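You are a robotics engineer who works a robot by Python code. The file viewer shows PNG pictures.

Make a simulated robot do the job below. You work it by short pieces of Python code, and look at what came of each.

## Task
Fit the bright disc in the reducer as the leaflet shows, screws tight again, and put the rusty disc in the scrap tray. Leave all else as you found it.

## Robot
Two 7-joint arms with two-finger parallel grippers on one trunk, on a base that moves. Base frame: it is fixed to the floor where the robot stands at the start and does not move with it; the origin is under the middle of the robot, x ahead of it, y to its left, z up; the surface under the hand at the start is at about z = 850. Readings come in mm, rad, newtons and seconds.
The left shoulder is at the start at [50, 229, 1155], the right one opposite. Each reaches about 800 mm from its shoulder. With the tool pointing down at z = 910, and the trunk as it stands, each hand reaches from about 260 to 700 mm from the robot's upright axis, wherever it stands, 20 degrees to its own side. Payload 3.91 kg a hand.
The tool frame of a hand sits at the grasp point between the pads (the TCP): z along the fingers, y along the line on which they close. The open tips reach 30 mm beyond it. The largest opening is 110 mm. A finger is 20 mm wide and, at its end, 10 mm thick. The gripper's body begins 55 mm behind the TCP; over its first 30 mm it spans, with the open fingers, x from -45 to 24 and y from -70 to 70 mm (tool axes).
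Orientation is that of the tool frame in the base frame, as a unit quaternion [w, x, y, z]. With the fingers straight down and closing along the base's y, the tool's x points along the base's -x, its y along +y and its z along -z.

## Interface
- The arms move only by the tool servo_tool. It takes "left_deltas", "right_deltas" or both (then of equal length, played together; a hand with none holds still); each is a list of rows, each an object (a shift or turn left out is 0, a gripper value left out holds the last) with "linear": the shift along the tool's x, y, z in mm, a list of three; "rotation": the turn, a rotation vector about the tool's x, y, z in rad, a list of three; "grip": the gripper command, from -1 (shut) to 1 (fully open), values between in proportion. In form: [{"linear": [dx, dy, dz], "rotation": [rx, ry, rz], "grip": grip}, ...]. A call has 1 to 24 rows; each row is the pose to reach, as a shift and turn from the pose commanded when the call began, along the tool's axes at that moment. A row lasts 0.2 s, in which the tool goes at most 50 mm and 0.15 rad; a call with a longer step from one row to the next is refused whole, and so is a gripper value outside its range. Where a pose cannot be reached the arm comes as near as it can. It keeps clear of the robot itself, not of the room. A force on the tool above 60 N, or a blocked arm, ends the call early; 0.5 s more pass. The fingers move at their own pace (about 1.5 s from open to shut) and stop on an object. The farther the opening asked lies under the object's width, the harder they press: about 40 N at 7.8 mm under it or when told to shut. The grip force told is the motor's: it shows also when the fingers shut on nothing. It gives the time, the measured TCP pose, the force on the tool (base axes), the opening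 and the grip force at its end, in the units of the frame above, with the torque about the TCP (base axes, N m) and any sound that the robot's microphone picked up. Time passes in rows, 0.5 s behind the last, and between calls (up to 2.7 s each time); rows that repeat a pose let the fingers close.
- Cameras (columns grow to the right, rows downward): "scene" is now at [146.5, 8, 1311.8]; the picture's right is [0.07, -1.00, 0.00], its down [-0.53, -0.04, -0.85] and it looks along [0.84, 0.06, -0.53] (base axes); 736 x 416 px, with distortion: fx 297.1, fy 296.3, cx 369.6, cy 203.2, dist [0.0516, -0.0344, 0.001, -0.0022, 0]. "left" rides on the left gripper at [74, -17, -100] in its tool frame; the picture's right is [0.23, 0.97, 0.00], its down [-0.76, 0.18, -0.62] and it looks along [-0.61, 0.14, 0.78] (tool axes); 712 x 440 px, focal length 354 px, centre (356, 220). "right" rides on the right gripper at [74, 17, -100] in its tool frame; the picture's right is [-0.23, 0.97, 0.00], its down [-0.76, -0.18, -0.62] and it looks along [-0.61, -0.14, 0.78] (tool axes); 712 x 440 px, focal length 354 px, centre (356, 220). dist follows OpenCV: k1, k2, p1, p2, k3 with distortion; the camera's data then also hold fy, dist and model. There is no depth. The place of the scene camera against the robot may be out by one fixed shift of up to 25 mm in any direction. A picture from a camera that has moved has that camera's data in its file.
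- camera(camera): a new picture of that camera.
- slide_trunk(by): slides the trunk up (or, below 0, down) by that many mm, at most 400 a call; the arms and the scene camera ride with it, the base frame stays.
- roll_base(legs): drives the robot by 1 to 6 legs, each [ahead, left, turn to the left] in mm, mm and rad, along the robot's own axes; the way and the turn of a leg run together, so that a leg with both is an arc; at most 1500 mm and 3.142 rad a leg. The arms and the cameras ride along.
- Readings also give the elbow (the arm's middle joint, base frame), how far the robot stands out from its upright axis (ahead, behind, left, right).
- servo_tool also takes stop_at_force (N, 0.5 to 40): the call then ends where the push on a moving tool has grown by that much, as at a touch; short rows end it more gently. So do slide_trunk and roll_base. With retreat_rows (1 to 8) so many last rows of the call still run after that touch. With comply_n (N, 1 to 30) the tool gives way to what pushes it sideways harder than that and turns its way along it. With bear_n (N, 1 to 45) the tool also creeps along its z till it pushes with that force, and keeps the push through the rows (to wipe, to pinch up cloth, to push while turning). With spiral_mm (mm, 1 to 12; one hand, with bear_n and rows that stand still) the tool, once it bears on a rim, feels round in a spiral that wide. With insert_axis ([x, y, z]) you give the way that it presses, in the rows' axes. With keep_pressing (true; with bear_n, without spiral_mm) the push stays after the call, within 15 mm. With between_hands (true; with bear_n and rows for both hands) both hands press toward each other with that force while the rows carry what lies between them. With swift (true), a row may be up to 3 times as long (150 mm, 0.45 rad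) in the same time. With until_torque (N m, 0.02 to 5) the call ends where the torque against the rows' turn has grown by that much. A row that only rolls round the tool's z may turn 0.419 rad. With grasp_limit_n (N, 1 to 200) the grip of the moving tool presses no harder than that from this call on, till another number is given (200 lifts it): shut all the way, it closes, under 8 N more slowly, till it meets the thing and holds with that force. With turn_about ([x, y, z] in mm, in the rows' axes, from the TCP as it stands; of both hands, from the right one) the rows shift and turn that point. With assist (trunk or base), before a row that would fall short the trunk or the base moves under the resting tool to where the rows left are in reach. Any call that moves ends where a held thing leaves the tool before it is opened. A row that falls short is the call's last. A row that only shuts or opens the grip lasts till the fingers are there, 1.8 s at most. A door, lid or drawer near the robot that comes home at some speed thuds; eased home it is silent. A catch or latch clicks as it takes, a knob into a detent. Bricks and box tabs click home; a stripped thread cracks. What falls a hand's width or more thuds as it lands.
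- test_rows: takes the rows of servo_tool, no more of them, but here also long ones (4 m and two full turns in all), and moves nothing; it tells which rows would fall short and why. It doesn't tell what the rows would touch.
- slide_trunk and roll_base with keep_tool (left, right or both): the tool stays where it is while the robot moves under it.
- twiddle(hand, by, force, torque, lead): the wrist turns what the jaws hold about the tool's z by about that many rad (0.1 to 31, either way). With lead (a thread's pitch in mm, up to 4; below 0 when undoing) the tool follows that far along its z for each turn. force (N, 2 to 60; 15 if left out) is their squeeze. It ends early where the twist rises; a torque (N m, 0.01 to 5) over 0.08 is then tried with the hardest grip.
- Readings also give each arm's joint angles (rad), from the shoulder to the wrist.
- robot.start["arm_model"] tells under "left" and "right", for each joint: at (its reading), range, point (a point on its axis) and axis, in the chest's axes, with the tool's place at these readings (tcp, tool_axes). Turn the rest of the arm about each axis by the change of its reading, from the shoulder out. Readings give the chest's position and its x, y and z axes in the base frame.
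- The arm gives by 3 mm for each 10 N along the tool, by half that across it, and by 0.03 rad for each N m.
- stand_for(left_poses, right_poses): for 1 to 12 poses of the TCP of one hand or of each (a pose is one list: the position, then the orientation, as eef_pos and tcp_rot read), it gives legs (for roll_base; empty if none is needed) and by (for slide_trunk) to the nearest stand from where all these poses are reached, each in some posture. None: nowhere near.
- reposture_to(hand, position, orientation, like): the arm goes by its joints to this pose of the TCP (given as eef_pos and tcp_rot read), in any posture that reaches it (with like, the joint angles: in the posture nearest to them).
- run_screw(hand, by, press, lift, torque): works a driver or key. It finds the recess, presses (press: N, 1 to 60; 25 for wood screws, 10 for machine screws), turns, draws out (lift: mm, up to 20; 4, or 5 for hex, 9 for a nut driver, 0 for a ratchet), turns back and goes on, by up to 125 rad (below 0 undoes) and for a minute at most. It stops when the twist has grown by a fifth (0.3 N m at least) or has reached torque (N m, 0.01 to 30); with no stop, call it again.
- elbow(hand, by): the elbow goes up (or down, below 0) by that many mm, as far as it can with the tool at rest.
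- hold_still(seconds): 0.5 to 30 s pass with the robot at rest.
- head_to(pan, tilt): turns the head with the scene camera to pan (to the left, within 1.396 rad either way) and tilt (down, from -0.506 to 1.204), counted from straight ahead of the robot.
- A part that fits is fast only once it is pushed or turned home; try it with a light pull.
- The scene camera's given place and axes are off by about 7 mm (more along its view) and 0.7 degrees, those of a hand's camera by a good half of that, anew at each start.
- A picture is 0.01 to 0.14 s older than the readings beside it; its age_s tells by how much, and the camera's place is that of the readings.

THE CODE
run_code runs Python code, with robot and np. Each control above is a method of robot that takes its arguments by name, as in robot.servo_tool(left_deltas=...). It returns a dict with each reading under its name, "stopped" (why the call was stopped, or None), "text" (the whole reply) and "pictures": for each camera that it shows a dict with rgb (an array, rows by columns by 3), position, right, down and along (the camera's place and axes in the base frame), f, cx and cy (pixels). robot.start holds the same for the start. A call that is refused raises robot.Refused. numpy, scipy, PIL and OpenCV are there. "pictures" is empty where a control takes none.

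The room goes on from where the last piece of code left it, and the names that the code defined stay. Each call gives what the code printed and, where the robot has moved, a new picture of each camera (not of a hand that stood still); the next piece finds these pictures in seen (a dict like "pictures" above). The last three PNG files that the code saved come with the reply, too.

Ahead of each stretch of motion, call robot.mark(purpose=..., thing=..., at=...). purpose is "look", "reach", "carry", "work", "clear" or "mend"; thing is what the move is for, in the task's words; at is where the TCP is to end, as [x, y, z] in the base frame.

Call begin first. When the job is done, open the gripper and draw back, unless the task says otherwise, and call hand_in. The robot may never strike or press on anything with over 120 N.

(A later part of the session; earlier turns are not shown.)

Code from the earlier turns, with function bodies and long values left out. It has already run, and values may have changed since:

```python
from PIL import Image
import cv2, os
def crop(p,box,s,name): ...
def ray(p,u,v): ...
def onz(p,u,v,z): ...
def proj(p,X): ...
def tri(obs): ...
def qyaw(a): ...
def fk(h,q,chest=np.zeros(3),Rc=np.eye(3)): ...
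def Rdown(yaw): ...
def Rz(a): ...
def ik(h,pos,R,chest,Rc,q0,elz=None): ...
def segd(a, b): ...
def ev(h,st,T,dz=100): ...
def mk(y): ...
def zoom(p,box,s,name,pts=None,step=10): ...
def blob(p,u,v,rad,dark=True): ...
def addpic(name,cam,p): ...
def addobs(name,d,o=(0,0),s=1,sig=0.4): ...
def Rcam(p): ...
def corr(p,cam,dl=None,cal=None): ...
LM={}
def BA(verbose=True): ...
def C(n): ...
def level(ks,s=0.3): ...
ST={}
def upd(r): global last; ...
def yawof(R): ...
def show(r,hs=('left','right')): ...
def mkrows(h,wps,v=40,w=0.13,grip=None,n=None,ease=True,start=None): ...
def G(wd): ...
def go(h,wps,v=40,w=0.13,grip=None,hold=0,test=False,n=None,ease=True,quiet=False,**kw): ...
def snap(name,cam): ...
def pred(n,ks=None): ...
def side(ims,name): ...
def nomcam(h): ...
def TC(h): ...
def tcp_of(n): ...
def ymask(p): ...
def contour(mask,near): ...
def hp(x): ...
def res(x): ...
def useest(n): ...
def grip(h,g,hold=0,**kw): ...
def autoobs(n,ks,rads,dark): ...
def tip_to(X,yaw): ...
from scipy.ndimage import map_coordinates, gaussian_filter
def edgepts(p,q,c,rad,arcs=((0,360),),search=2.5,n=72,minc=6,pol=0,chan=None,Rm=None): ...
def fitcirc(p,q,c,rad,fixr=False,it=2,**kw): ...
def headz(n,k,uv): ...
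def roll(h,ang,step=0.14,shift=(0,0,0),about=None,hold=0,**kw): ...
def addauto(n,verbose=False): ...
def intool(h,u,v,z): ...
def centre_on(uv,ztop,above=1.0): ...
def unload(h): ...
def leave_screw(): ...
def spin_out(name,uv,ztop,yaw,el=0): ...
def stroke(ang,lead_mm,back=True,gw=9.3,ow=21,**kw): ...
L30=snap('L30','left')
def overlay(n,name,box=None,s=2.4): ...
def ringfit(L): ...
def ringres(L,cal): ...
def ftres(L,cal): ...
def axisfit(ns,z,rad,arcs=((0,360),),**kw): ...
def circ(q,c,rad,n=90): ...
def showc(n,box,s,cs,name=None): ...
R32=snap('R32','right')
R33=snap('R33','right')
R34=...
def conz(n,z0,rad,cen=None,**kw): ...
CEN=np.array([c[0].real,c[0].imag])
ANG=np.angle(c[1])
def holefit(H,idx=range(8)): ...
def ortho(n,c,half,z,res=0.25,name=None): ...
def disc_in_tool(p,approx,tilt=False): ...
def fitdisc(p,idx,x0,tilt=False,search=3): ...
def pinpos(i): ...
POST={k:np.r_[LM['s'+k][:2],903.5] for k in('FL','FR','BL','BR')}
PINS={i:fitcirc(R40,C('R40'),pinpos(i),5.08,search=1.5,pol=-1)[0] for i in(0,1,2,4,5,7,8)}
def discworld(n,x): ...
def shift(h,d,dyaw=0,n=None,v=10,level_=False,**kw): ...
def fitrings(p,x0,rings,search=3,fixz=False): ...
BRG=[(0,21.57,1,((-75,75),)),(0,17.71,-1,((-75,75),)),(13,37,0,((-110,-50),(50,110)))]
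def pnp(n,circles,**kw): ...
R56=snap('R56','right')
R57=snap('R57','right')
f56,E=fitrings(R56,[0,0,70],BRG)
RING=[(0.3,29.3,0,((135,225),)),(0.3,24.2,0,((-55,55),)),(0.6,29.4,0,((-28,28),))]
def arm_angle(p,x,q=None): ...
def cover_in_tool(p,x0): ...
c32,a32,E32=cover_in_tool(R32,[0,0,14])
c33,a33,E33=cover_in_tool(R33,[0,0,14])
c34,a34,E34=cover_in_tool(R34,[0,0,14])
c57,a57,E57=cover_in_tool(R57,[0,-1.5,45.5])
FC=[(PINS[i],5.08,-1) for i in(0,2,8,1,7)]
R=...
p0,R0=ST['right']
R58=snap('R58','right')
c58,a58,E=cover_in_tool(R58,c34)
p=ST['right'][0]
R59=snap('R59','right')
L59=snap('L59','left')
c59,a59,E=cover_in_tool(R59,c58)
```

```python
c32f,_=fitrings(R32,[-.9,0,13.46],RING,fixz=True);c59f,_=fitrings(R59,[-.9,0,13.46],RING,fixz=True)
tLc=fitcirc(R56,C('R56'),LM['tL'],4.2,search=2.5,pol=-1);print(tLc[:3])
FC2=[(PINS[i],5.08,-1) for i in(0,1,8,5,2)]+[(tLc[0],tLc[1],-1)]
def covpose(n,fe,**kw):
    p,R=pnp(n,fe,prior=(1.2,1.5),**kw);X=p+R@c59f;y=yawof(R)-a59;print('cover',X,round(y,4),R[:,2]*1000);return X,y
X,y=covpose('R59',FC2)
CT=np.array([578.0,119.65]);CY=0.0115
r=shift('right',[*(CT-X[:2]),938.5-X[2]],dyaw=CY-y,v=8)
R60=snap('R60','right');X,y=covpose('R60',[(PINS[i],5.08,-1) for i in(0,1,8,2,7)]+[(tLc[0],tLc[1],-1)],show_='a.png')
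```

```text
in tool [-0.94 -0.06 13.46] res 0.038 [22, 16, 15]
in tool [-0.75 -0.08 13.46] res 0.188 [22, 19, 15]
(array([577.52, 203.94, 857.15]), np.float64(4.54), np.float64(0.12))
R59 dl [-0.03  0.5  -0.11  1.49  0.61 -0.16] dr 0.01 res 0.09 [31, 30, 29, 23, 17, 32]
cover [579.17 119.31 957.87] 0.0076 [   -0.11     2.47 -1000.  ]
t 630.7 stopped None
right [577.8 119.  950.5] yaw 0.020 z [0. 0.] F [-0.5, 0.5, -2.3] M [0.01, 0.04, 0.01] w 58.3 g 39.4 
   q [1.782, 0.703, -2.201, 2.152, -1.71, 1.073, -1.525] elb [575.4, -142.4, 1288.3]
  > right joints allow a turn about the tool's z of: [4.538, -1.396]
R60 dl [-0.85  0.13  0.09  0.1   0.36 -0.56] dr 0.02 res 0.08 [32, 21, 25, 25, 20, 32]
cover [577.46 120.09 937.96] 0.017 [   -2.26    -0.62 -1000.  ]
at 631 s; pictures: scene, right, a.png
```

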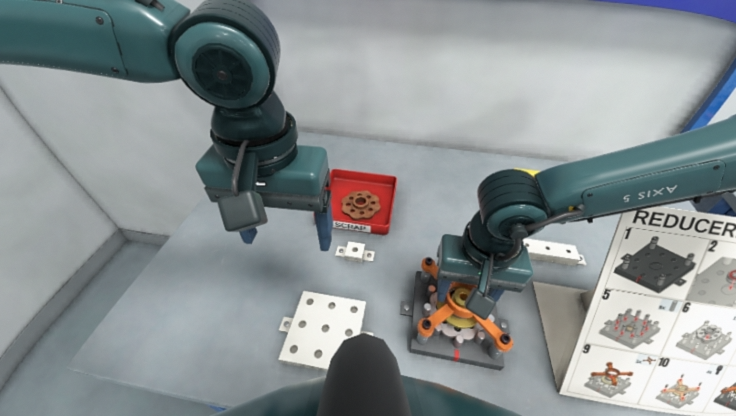

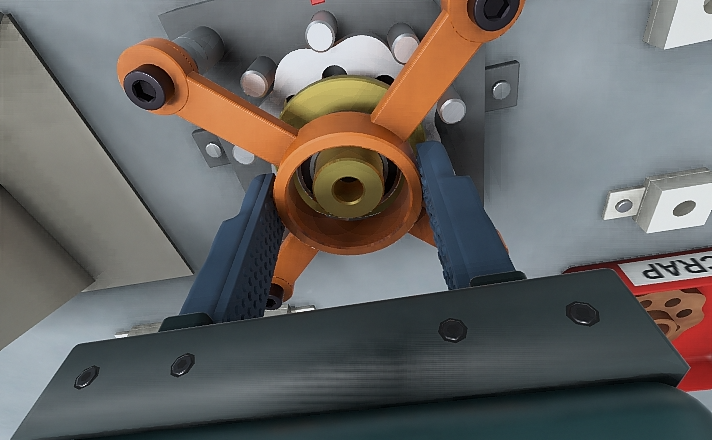

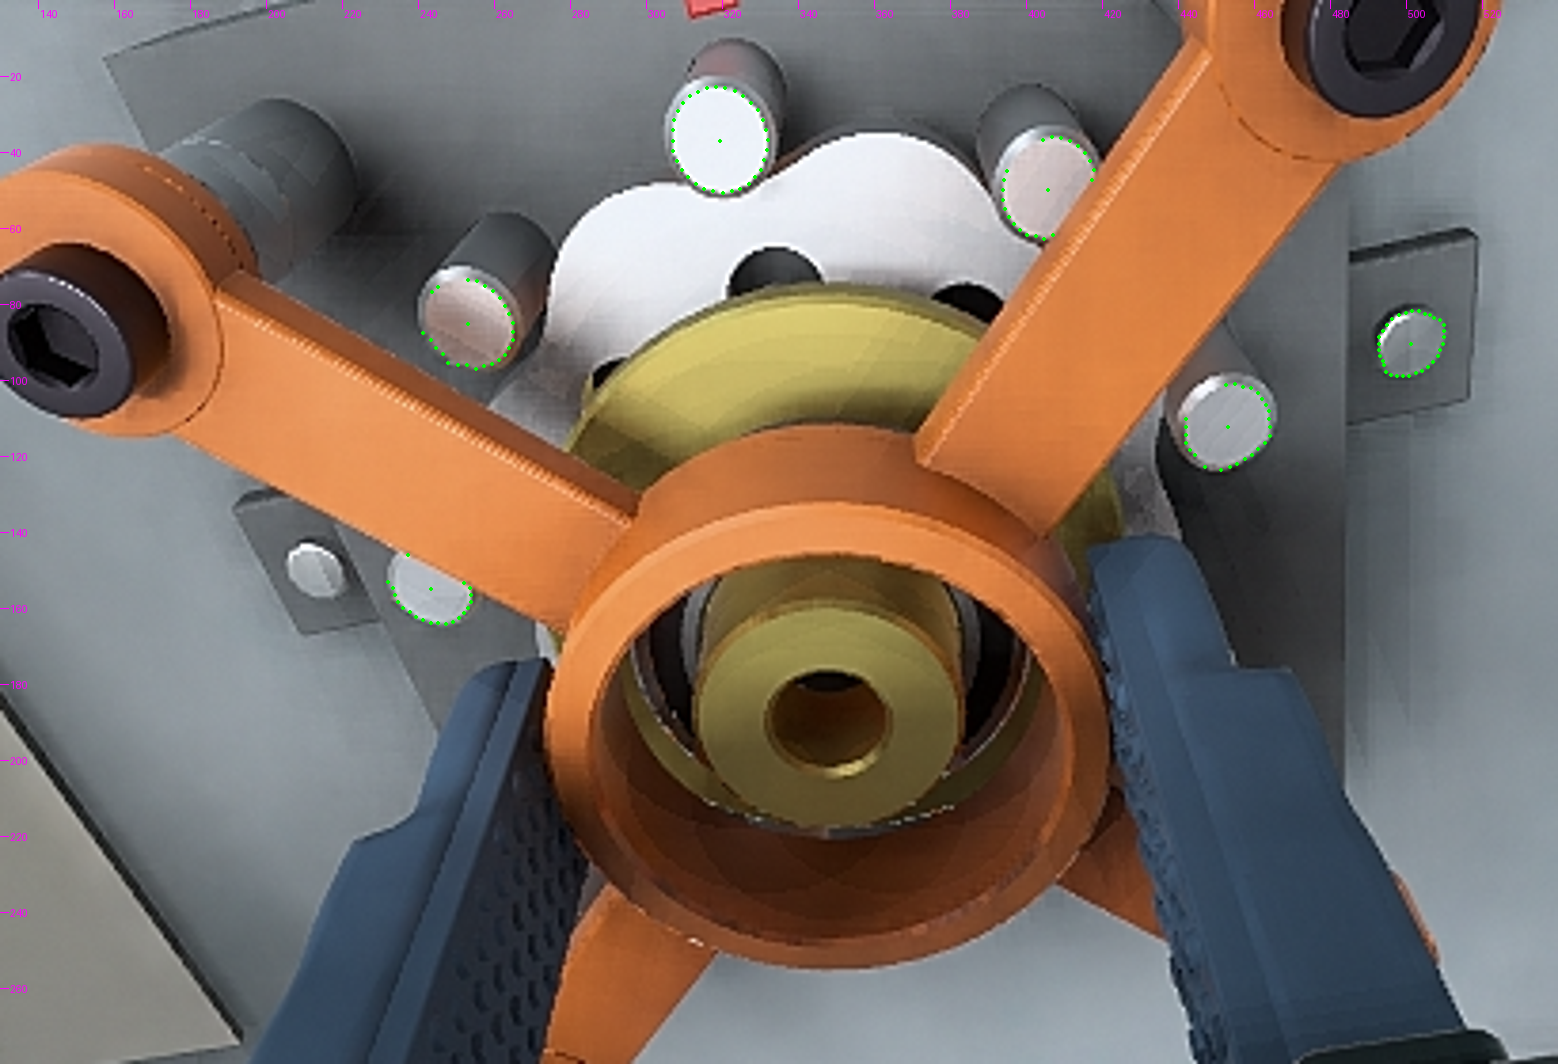

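```python
robot.mark(purpose='work',thing='cover onto the posts',at=[*CEN,938])
p,R=ST['right'];d=np.r_[CT-X[:2],0]*0.8;R2_=Rz(-0.003)@R
r=go('right',[(p+d+[0,0,-1],R2_),(p+d+[0,0,-17],R2_)],v=1.5,ease=False,stop_at_force=8)
R61=snap('R61','right');L61=snap('L61','left');X,y=covpose('R61',[(PINS[i],5.08,-1) for i in(0,1,8,2,7)]+[(tLc[0],tLc[1],-1)])
side([zoom(R32,(90,0,560,330),1.8,None,step=20),zoom(R61,(90,0,560,330),1.8,None,step=20)],'a.png')
side([zoom(L30,(20,20,180,150),5,None),zoom(L61,(20,20,180,150),5,None)],'b.png')
```

```text
t 633.8 stopped stopped in row 12 (right hand): the force on the tool changed by as much as was asked; the commanded pose now lies on the row's line, as far along as the tool got
right [577.4 119.3 939.6] yaw 0.020 z [-0.  2.] F [0.3, -0.6, 0.1] M [0.14, -0.14, -0.03] w 58.3 g 39.4 
   q [1.749, 0.696, -2.21, 2.136, -1.745, 1.056, -1.517] elb [577.6, -141.8, 1278.9]
  > right joints allow a turn about the tool's z of: [4.538, -1.396]
  > stopped in row 12 (right hand): the force on the tool changed by as much as was asked; the commanded pose now lies on the row's line, as far along as the tool got
R61 dl [-0.49 -0.27 -0.1   0.67 -0.11 -0.87] dr 0.02 res 0.07 [32, 18, 11, 27, 27, 32]
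cover [578.31 120.07 925.49] 0.0158 [   -0.3      1.85 -1000.  ]
at 634 s; pictures: scene, right, a.png, b.png
```

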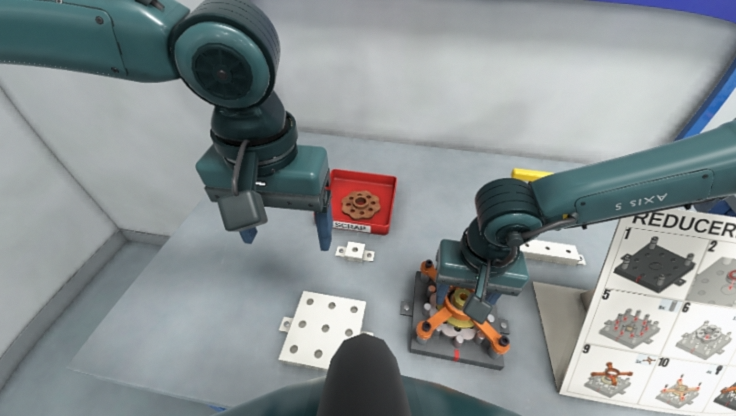

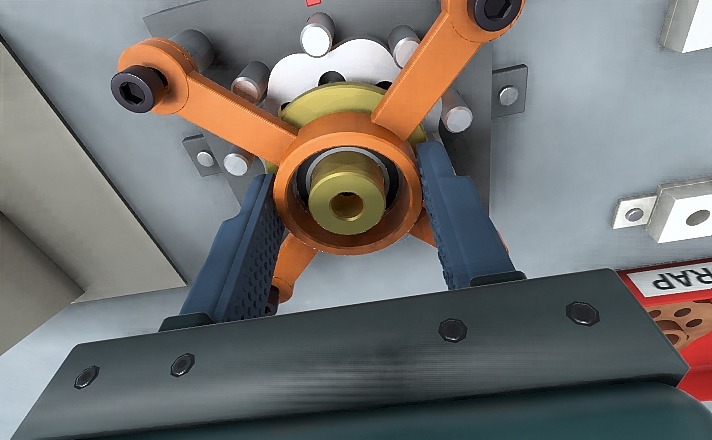

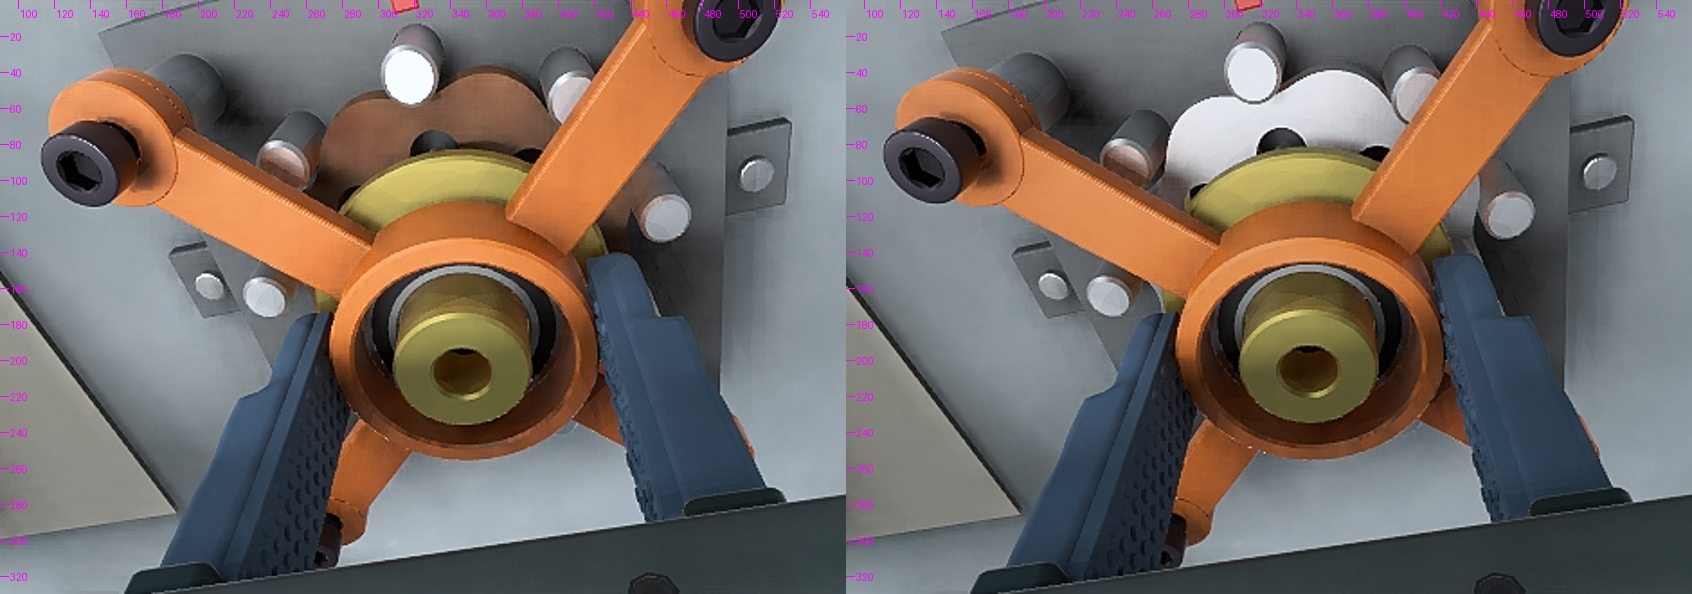

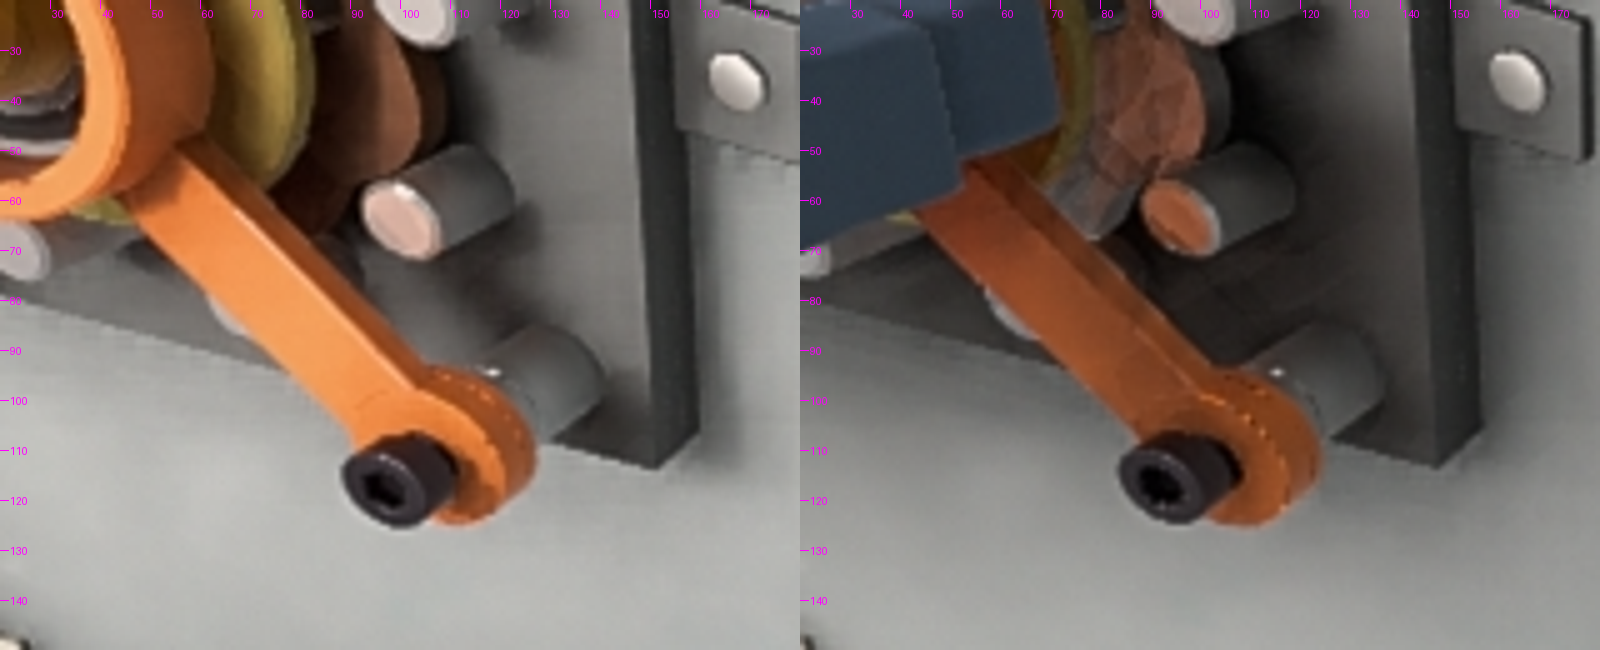

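```python
r=upd(robot.servo_tool(right_deltas=[{}]*5,bear_n=12));show(r,('right',))
R62=snap('R62','right');X,y=covpose('R62',[(PINS[i],5.08,-1) for i in(0,1,8,2,7)]+[(tLc[0],tLc[1],-1)])
robot.mark(purpose='clear',thing='cover',at=[*CEN,970])
up=0.3*last['right_force'][2]
r=upd(robot.servo_tool(right_deltas=[{'linear':[0,0,-up]},{'linear':[0,0,-up],'grip':G(72)},{'linear':[0,0,-up]}]));p=ST['right'][0]
SC={'FL':np.array([521.3,174.8]),'FR':np.array([522.5,62.3]),'BL':np.array([633.7,176.1]),'BR':np.array([634.7,63.8])}
robot.mark(purpose='reach',thing='back-left screw',at=[*SC['BL'],946])
r=go('right',[(p+[0,0,30],None)],v=20,quiet=True)
r=go('right',[([620,162,976],0.18),([*SC['BL'],972],0.2),([*SC['BL'],962],0.2)],v=18,grip=G(24))
R63=snap('R63','right');overlay('R63','a.png',(130,0,540,280),3.8)
```

```text
t 635.0 stopped None
right [577.4 119.3 939.6] yaw 0.020 z [-0.  2.] F [-1.4, -2.5, 10.5] M [-0.01, 0.01, -0.06] w 58.3 g 39.7 
   q [1.747, 0.696, -2.21, 2.133, -1.745, 1.056, -1.518] elb [577.6, -141.8, 1278.9]
  > right joints allow a turn about the tool's z of: [4.538, -1.396]
R62 dl [-0.48 -0.23 -0.01  0.42 -0.08 -0.69] dr 0.02 res 0.07 [32, 16, 11, 27, 26, 32]
cover [578.33 120.11 925.48] 0.0158 [   -0.29     1.71 -1000.  ]
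t 638.7 stopped None
right [633.8 174.5 961. ] yaw 0.194 z [-3.8 -2.4] F [0.4, 0.2, 0.1] M [-0.02, -0.03, 0.01] w 23.8 g 0.1 
   q [1.756, 0.527, -2.108, 1.869, -1.536, 1.105, -1.847] elb [594.2, -89.8, 1285.4]
  > right joints allow a turn about the tool's z of: [4.887, -1.047]
at 639 s; pictures: scene, right, a.png
```

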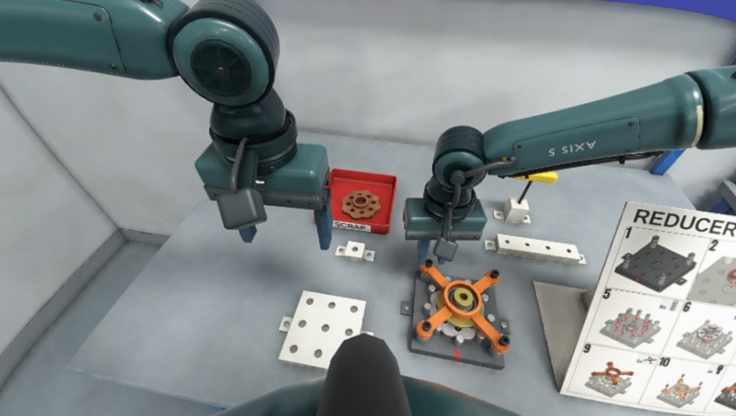

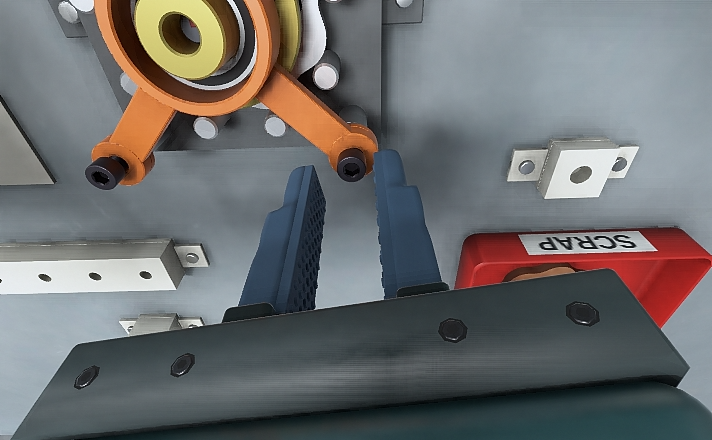

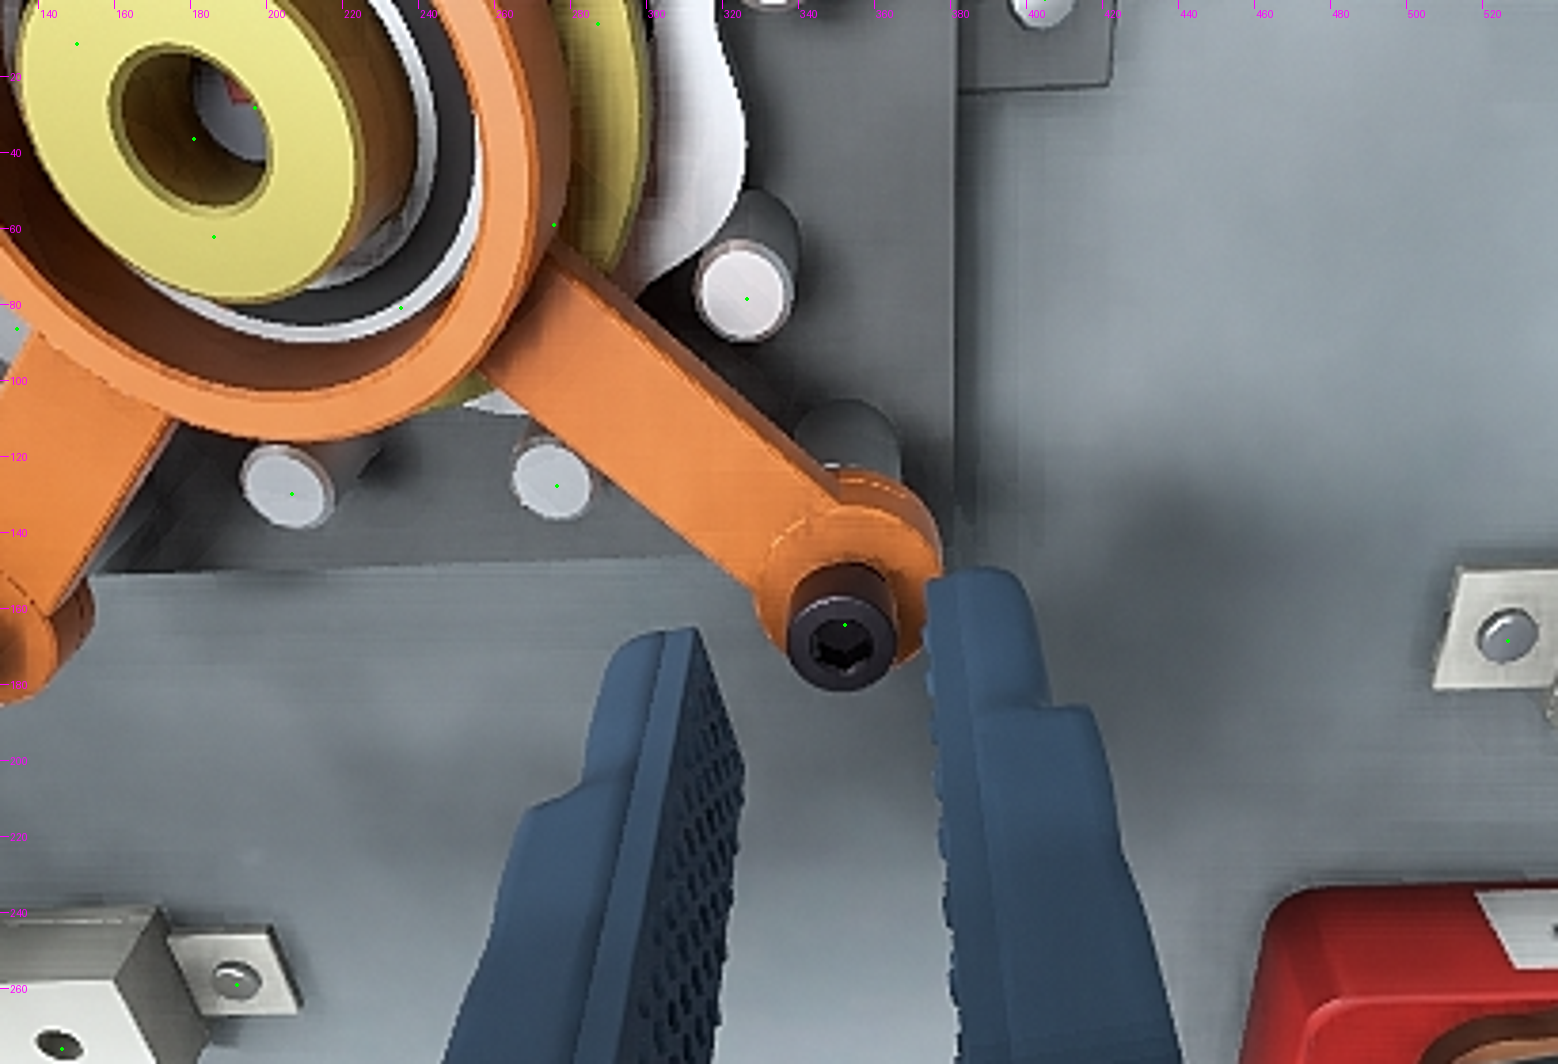

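```python
def over_head(uv,ztop=925.0,z=946.3):
    p,R=ST['right'];X=p+R@intool('right',*uv,p[2]-ztop);print('head',X)
    return go('right',[([X[0],X[1],z],0.2)],v=12)
def stroke_in(push=0.7,ang=3.1,gw=9.3,ow=21,**kw):
    N=8;L=[0,0,push]
    rows=[{'grip':G(gw)},{'linear':L,'grip':G(gw)}]
    rows+=[{'linear':L,'rotation':[0,0,ang*(i+1)/N],'grip':G(gw)} for i in range(N)]+[{'linear':L,'rotation':[0,0,ang],'grip':G(gw)}]
    rows+=[{'linear':L,'rotation':[0,0,ang],'grip':G(ow)}]
    rows+=[{'linear':L,'rotation':[0,0,ang*(N-1-i)/N],'grip':G(ow)} for i in range(N)]+[{'grip':G(ow)}]
    return upd(robot.servo_tool(right_deltas=rows,**kw))
def headpix(p,guess=(348,185)):
    """top circle of a screw head between the fingers: far silhouette and sides"""
    g=cv2.cvtColor(p['rgb'],cv2.COLOR_RGB2GRAY).astype(float);col=g[150:215,345:351].mean(1)
    dark=np.where(col<0.5*(np.percentile(col,20)+np.percentile(col,90)))[0]
    return 150+dark.min(),150+dark.max()
r=over_head((351.8,169.2))
robot.mark(purpose='work',thing='back-left screw',at=[*SC['BL'],946])
ims=[zoom(snap('tmp','right'),(310,125,390,215),6,None)]
for i in range(3):
    r=stroke_in(1.2 if i==0 else 0.8);print(i,r['stopped'],r['right_eef_pos'],r['right_elbow'])
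    ims.append(zoom(snap('tmp','right'),(310,125,390,215),6,None))
    if r['stopped']: break
side(ims,'a.png')
```

```text
head [632.7  175.77 925.  ]
t 639.6 stopped None
right [633.  176.5 946.4] yaw 0.194 z [-3.8 -2.4] F [-0.3, -0.2, 0.8] M [0.02, -0.01, 0.02] w 23.8 g 0.0 
   q [1.723, 0.511, -2.121, 1.855, -1.567, 1.082, -1.833] elb [592.9, -86.1, 1279.1]
  > right joints allow a turn about the tool's z of: [4.712, -1.047]
0 None [633.5, 176.1, 947.4] [595.4, -88.7, 1277.6]
1 None [631.9, 176.2, 946.6] [595.4, -88.7, 1277.6]
2 None [632.4, 175.7, 946.4] [599.3, -88.4, 1280.2]
at 655 s; pictures: scene, right, a.png
```

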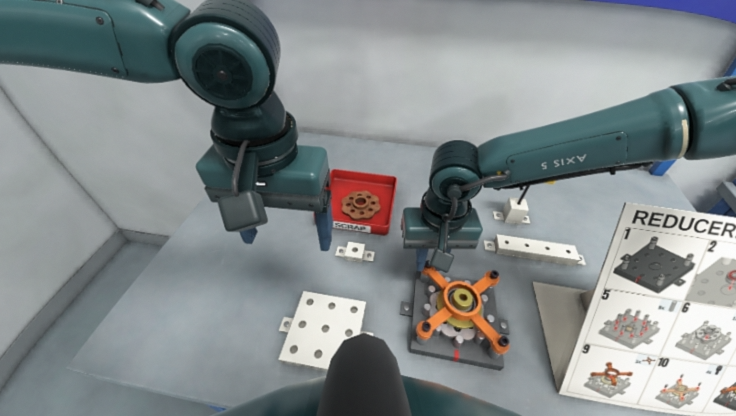

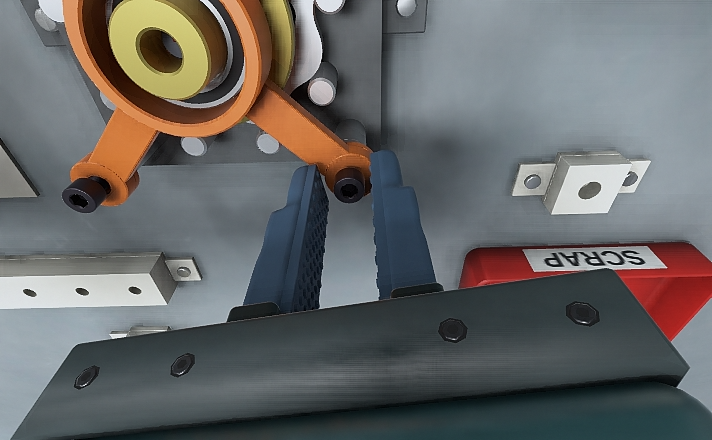

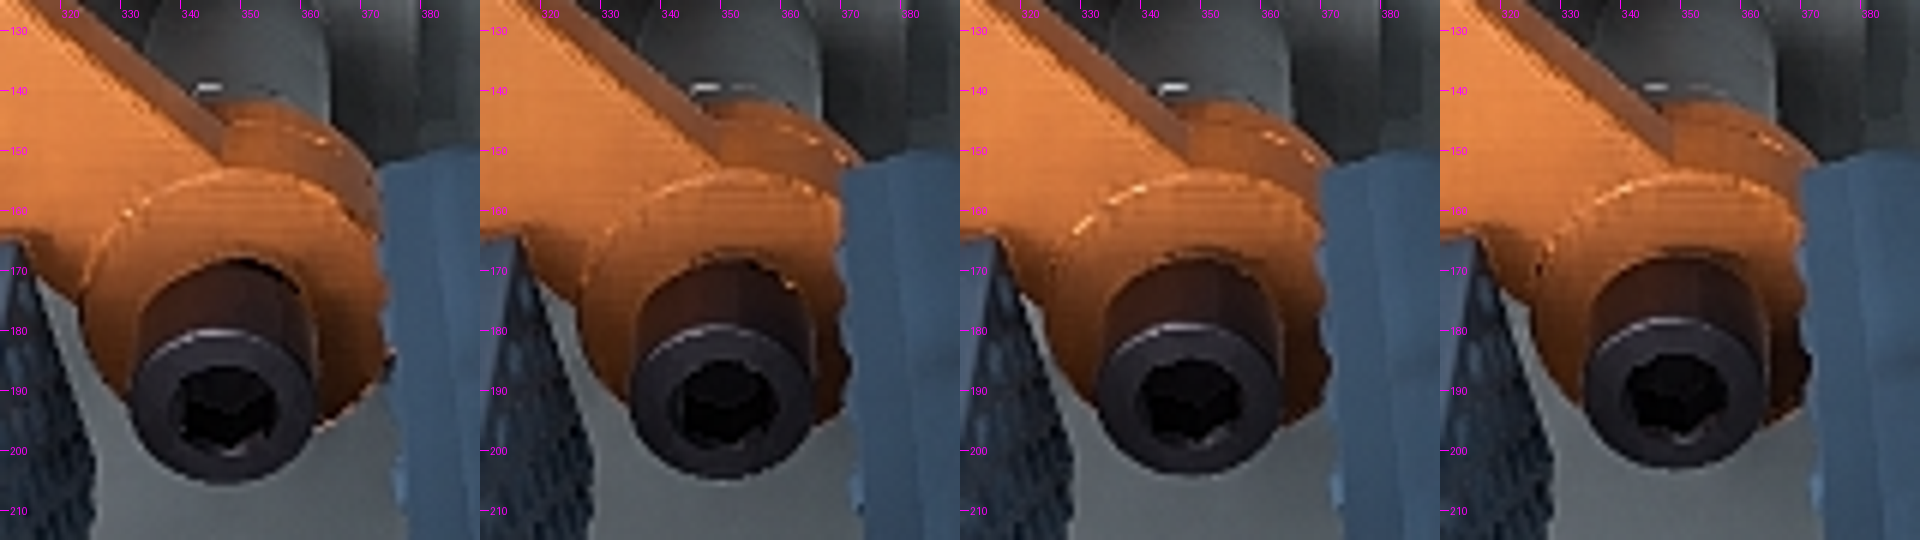

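```python
import inspect
print(ST['right'][0], yawof(ST['right'][1]))
```

```text
[632.4 175.7 946.4] 0.20232991543803466
at 655 s; pictures: none, as the robot has not moved
```

```python
p=snap('bl_a','right');zoom(p,(280,100,440,260),5,'a.png')
Image.fromarray(p['rgb']).save('b.png')
s=robot.camera(camera='scene')['pictures']['scene'];Image.fromarray(s['rgb']).resize((1472,832),Image.BICUBIC).save('c.png')
print(last['text'])
```

```text
t: 655.2
left_eef_pos: [529.3, 369.1, 1103.5]
left_tcp_rot: [0.0, -0.038, 0.999, -0.001]
left_force: [1.6, -0.1, 0.2]
left_moment: [0.0, -0.02, -0.02]
left_width: 84.0
left_gripper_force: 0.1
left_joint angles: [-1.15, 2.562, 1.278, 2.115, 1.847, -1.347, 1.328]
left_elbow: [419.6, 641.4, 1353.0]
right_eef_pos: [632.4, 175.7, 946.4]
right_tcp_rot: [0.002, -0.101, 0.995, -0.002]
right_force: [-0.8, 0.2, -0.2]
right_moment: [0.0, 0.02, 0.03]
right_width: 21.0
right_gripper_force: 0.0
right_joint angles: [1.719, 0.513, -2.122, 1.861, -1.585, 1.079, -1.826]
right_elbow: [599.3, -88.4, 1280.2]
right joints allow a turn about the tool's z of: [4.712, -1.047]
trunk travel left (down, up): [-468.0, 35.0]
robot x, y, heading: [204.5, 207.6, 0.203]
stands out: [459.0, 295.0, 447.0, 435.0]
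chest position: [203.3, 206.5, 1248.7]
chest axes: [[0.9797, 0.2006, 0.0001], [-0.2006, 0.9797, 0.0002], [0.0, -0.0002, 1.0]]
head pan, tilt: [0.0, 0.799]
at 655 s; pictures: a.png, b.png, c.png
```

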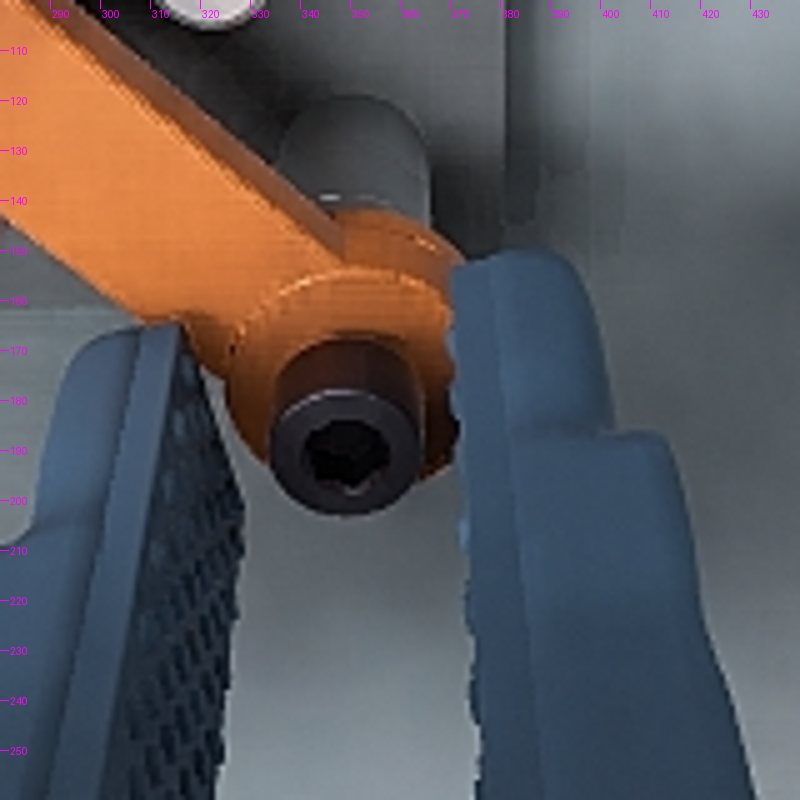

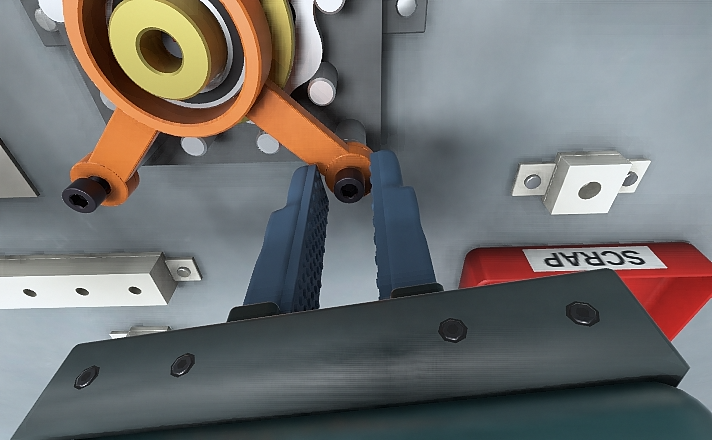

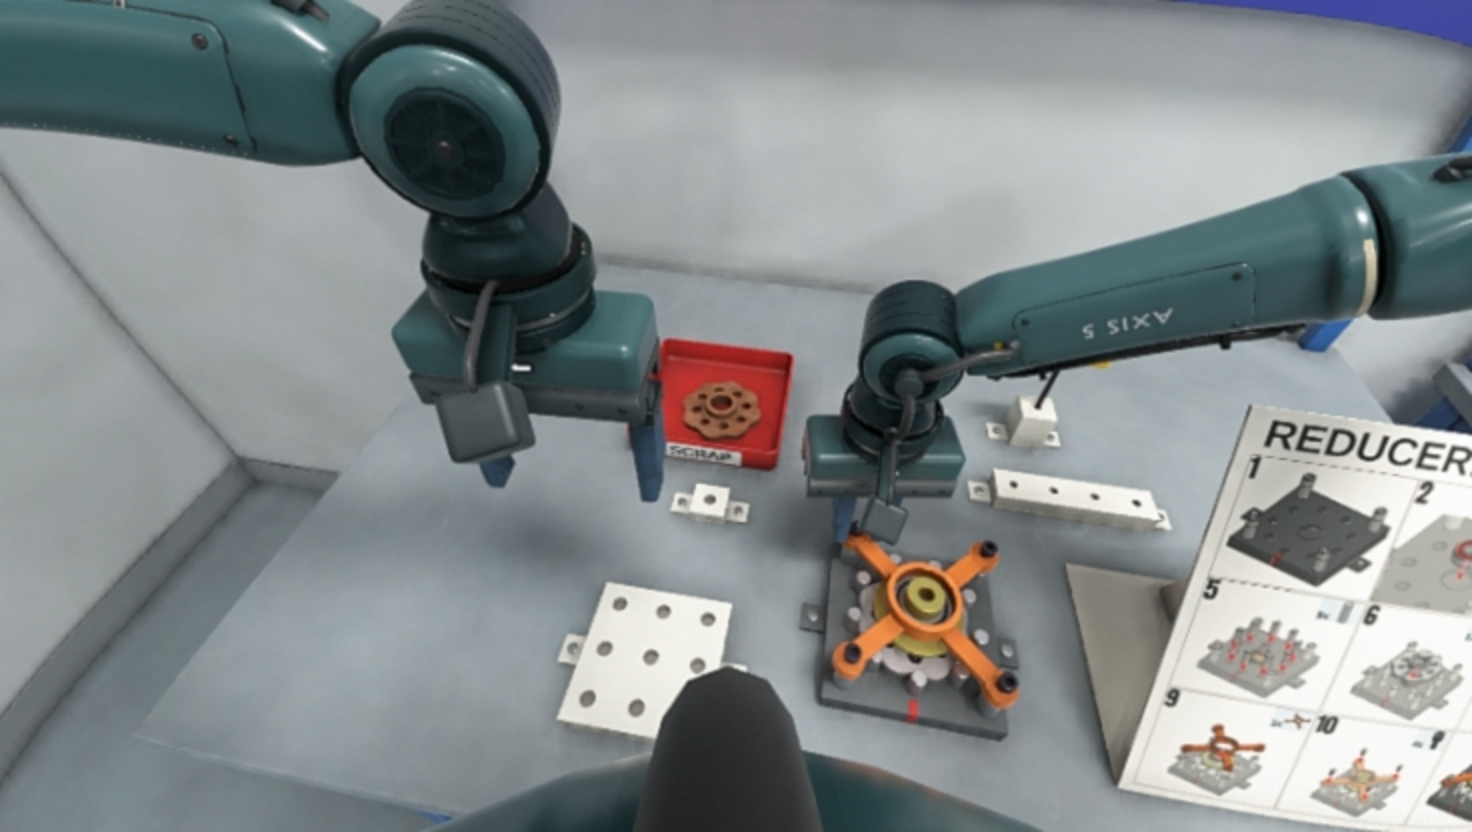

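```python
robot.mark(purpose='work',thing='back-left cover screw',at=[632.4,175.7,946.4])
ims=[zoom(p,(320,140,380,210),5,None)]
for i in range(4):
    r=stroke_in(0.8);show(r,('right',))
    q=snap('bl_%d'%i,'right');ims.append(zoom(q,(320,140,380,210),5,None))
    if r['stopped']: break
side(ims,'a.png')
```

```text
t 660.1 stopped None
right [632.6 175.6 946.1] yaw 0.202 z [ 2.4 -3.8] F [-0.4, 0.6, 0.4] M [0.02, 0.03, -0.01] w 21.0 g 0.1 
   q [1.696, 0.522, -2.103, 1.854, -1.597, 1.091, -1.831] elb [598.1, -88.4, 1275.4]
  > right joints allow a turn about the tool's z of: [4.712, -1.047]
t 665.1 stopped None
right [632.4 176.4 946.7] yaw 0.200 z [1.8 2.2] F [-0.3, 0.3, -0.2] M [0.04, 0.01, 0.02] w 20.9 g 0.1 
   q [1.721, 0.513, -2.124, 1.857, -1.576, 1.075, -1.831] elb [595.8, -88.6, 1279.1]
  > right joints allow a turn about the tool's z of: [4.712, -1.047]
t 669.9 stopped None
right [632.4 176.2 946.5] yaw 0.202 z [6.  0.6] F [-0.4, 0.6, -0.1] M [0.0, 0.01, 0.01] w 20.9 g 0.1 
   q [1.719, 0.515, -2.121, 1.862, -1.585, 1.077, -1.827] elb [599.4, -86.8, 1280.1]
  > right joints allow a turn about the tool's z of: [4.712, -1.047]
t 675.0 stopped None
right [632.5 176.1 947.1] yaw 0.204 z [ 2.6 -5.8] F [-0.1, 0.5, 0.2] M [0.01, 0.03, -0.01] w 20.9 g 0.0 
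   q [1.719, 0.511, -2.121, 1.859, -1.581, 1.082, -1.831] elb [594.8, -86.5, 1280.3]
  > right joints allow a turn about the tool's z of: [4.712, -1.047]
at 675 s; pictures: scene, a.png
```

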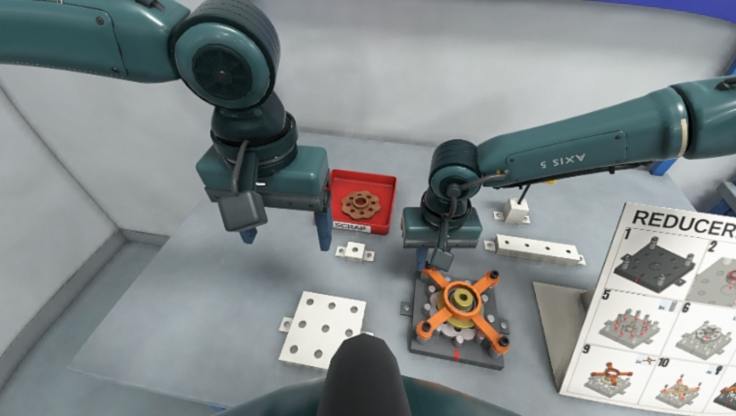

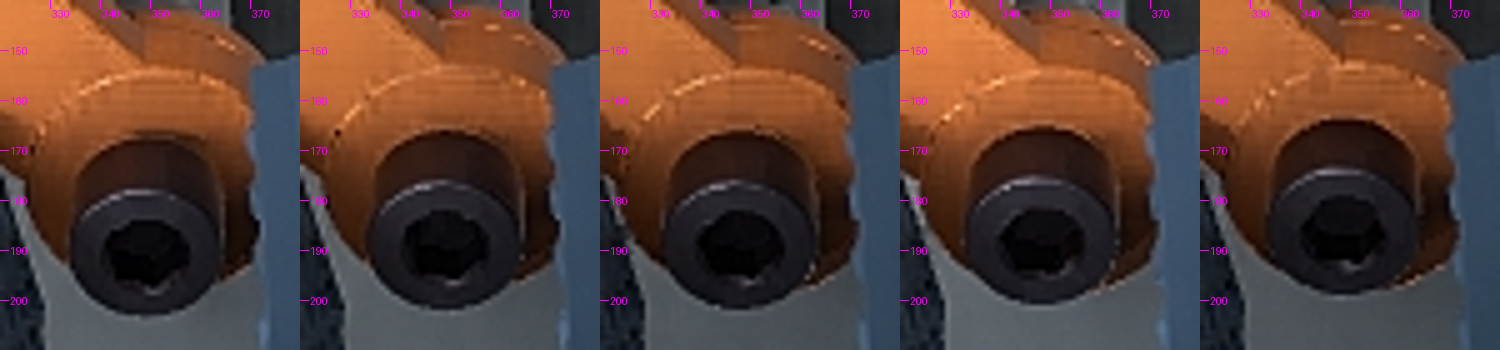

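```python
r=stroke_in(0.8,until_torque=0.1);show(r,('right',))
q=snap('bl_4','right');ims=ims[-2:]+[zoom(q,(320,140,380,210),5,None)]
side(ims,'a.png');print(r['text'][:600])
```

```text
t 680.0 stopped None
right [633.1 175.  945.9] yaw 0.200 z [0. 0.] F [-0.4, -0.3, -0.6] M [0.02, 0.03, -0.03] w 21.1 g 0.0 
   q [1.717, 0.518, -2.119, 1.861, -1.581, 1.079, -1.829] elb [597.7, -87.8, 1274.5]
  > right joints allow a turn about the tool's z of: [4.712, -1.047]
t: 680.0
left_eef_pos: [529.2, 369.3, 1103.2]
left_tcp_rot: [-0.001, -0.038, 0.999, -0.001]
left_force: [-0.2, 0.8, -0.7]
left_moment: [0.0, 0.0, -0.01]
left_width: 84.0
left_gripper_force: 0.0
left_joint angles: [-1.15, 2.562, 1.278, 2.115, 1.848, -1.347, 1.328]
left_elbow: [418.7, 642.8, 1349.9]
right_eef_pos: [633.1, 175.0, 945.9]
right_tcp_rot: [0.0, -0.1, 0.995, 0.0]
right_force: [-0.4, -0.3, -0.6]
right_moment: [0.02, 0.03, -0.03]
right_width: 21.1
right_gripper_force: 0.0
right_joint angles: [1.717, 0.518, -2.119, 1.861, -1.581, 1.079, -1.829]
right_elbow: [597.7, -87.8, 1274.5]
right j
at 680 s; pictures: scene, a.png
```

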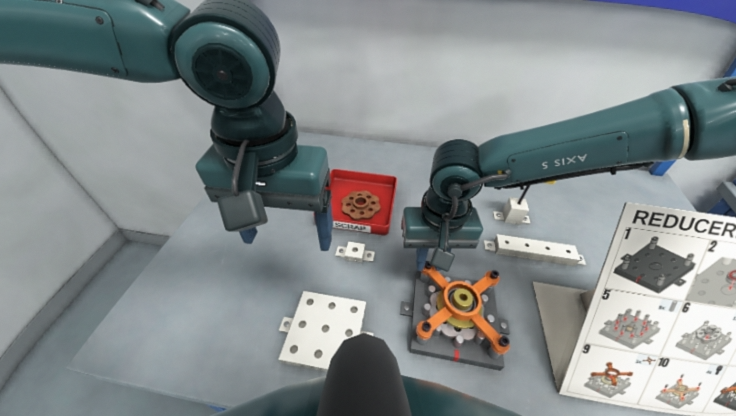

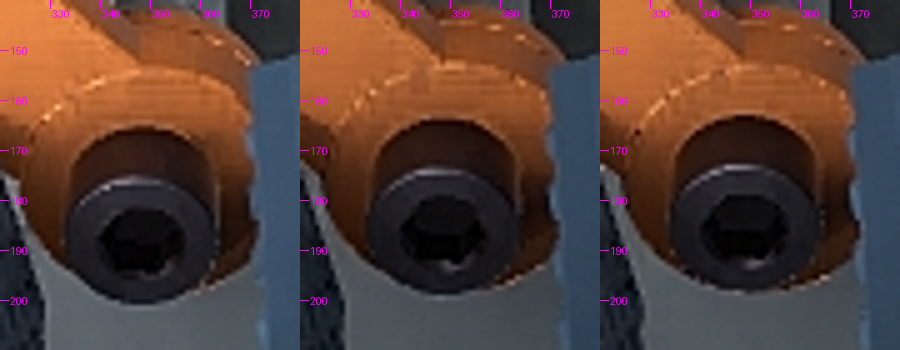

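```python
robot.mark(purpose='reach',thing='front-left cover screw',at=[520.5,174.8,946.3])
p0=ST['right'][0]
r=go('right',[([p0[0],p0[1],966],0.2),([600,176,972],0.2),([535,175,970],0.2),([520.6,174.8,960],0.2)],v=30,grip=G(23))
q=snap('fl_a','right');zoom(q,(300,100,400,200),8,'a.png')
pp,R=ST['right']
print(proj(TC('right'),R.T@(np.array([*SC['FL'],925])-pp)) if 'proj' in globals() else '')
```

```text
t 681.9 stopped None
right [520.  175.8 961.5] yaw 0.200 z [ 6.6 -5.4] F [-0.5, -0.2, 0.2] M [0.0, 0.01, -0.02] w 23.0 g 0.1 
   q [1.768, 0.48, -2.135, 2.236, -1.733, 1.101, -1.393] elb [597.5, -78.0, 1291.1]
  > right joints allow a turn about the tool's z of: [4.538, -1.571]
[[347.1  172.68]]
at 682 s; pictures: scene, right, a.png
```

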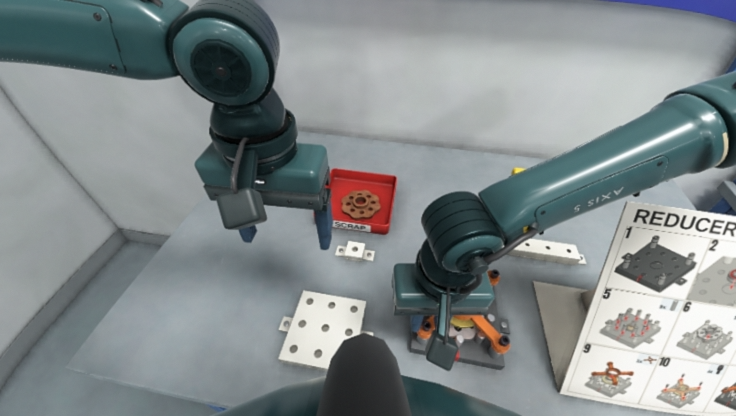

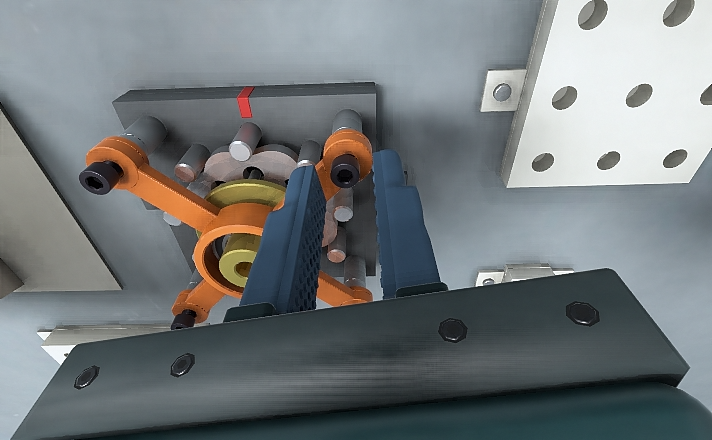

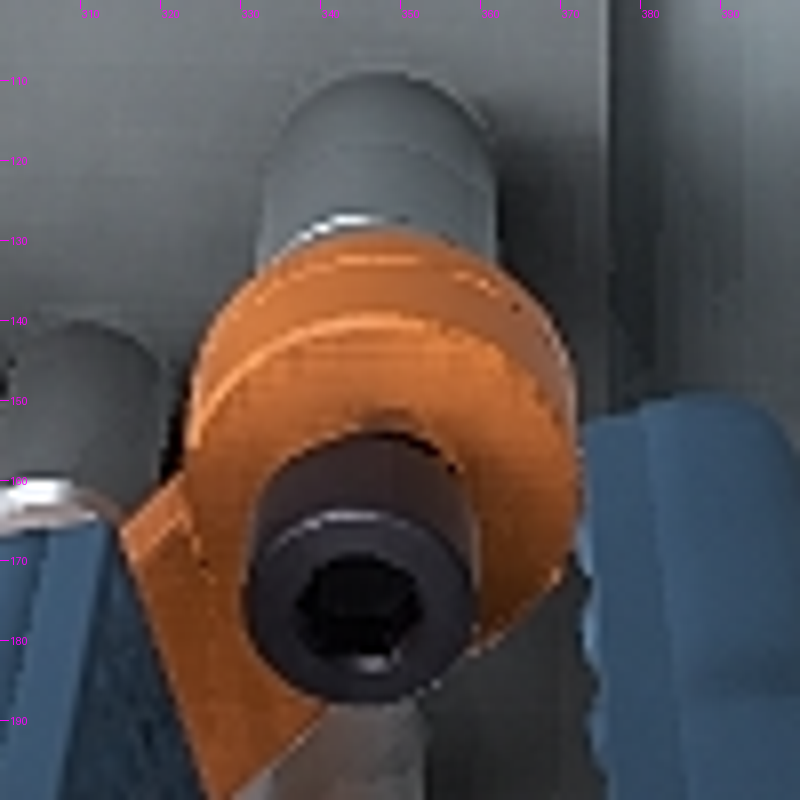

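```python
r=over_head((344.8,175.6))
q=snap('fl_b','right');ims=[zoom(q,(320,140,380,210),5,None)]
robot.mark(purpose='work',thing='front-left cover screw',at=ST['right'][0].tolist())
for i,pu in enumerate([1.2,0.8,0.8]):
    r=stroke_in(pu);show(r,('right',))
    q=snap('fl_%d'%i,'right');ims.append(zoom(q,(320,140,380,210),5,None))
    if r['stopped']: break
side(ims,'a.png')
```

```text
head [522.78 173.72 925.03]
t 682.7 stopped None
right [522.6 173.9 944.9] yaw 0.200 z [-4.2  1.6] F [0.7, 0.4, 0.3] M [0.0, 0.0, 0.03] w 23.0 g 0.1 
   q [1.731, 0.489, -2.157, 2.211, -1.766, 1.077, -1.41] elb [594.9, -79.8, 1281.2]
  > right joints allow a turn about the tool's z of: [4.538, -1.571]
t 687.6 stopped None
right [522.4 173.8 944.8] yaw 0.208 z [-6.4  3.4] F [0.7, 0.3, 0.7] M [-0.01, 0.0, 0.0] w 21.1 g 0.0 
   q [1.742, 0.487, -2.164, 2.217, -1.763, 1.068, -1.415] elb [598.7, -77.7, 1282.5]
  > right joints allow a turn about the tool's z of: [4.538, -1.571]
t 692.5 stopped None
right [523.8 174.3 944.4] yaw 0.200 z [-6.6  5.4] F [0.5, 0.2, -0.4] M [0.02, 0.02, 0.0] w 21.2 g 0.1 
   q [1.724, 0.489, -2.162, 2.206, -1.775, 1.07, -1.412] elb [597.8, -76.9, 1281.3]
  > right joints allow a turn about the tool's z of: [4.538, -1.571]
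t 697.4 stopped None
right [524.  173.4 944.4] yaw 0.208 z [-4.4  3.6] F [0.6, -0.5, -1.0] M [-0.02, 0.02, 0.01] w 21.2 g 0.1 
   q [1.74, 0.485, -2.164, 2.213, -1.763, 1.068, -1.417] elb [602.0, -77.6, 1280.2]
  > right joints allow a turn about the tool's z of: [4.538, -1.571]
at 697 s; pictures: scene, right, a.png
```

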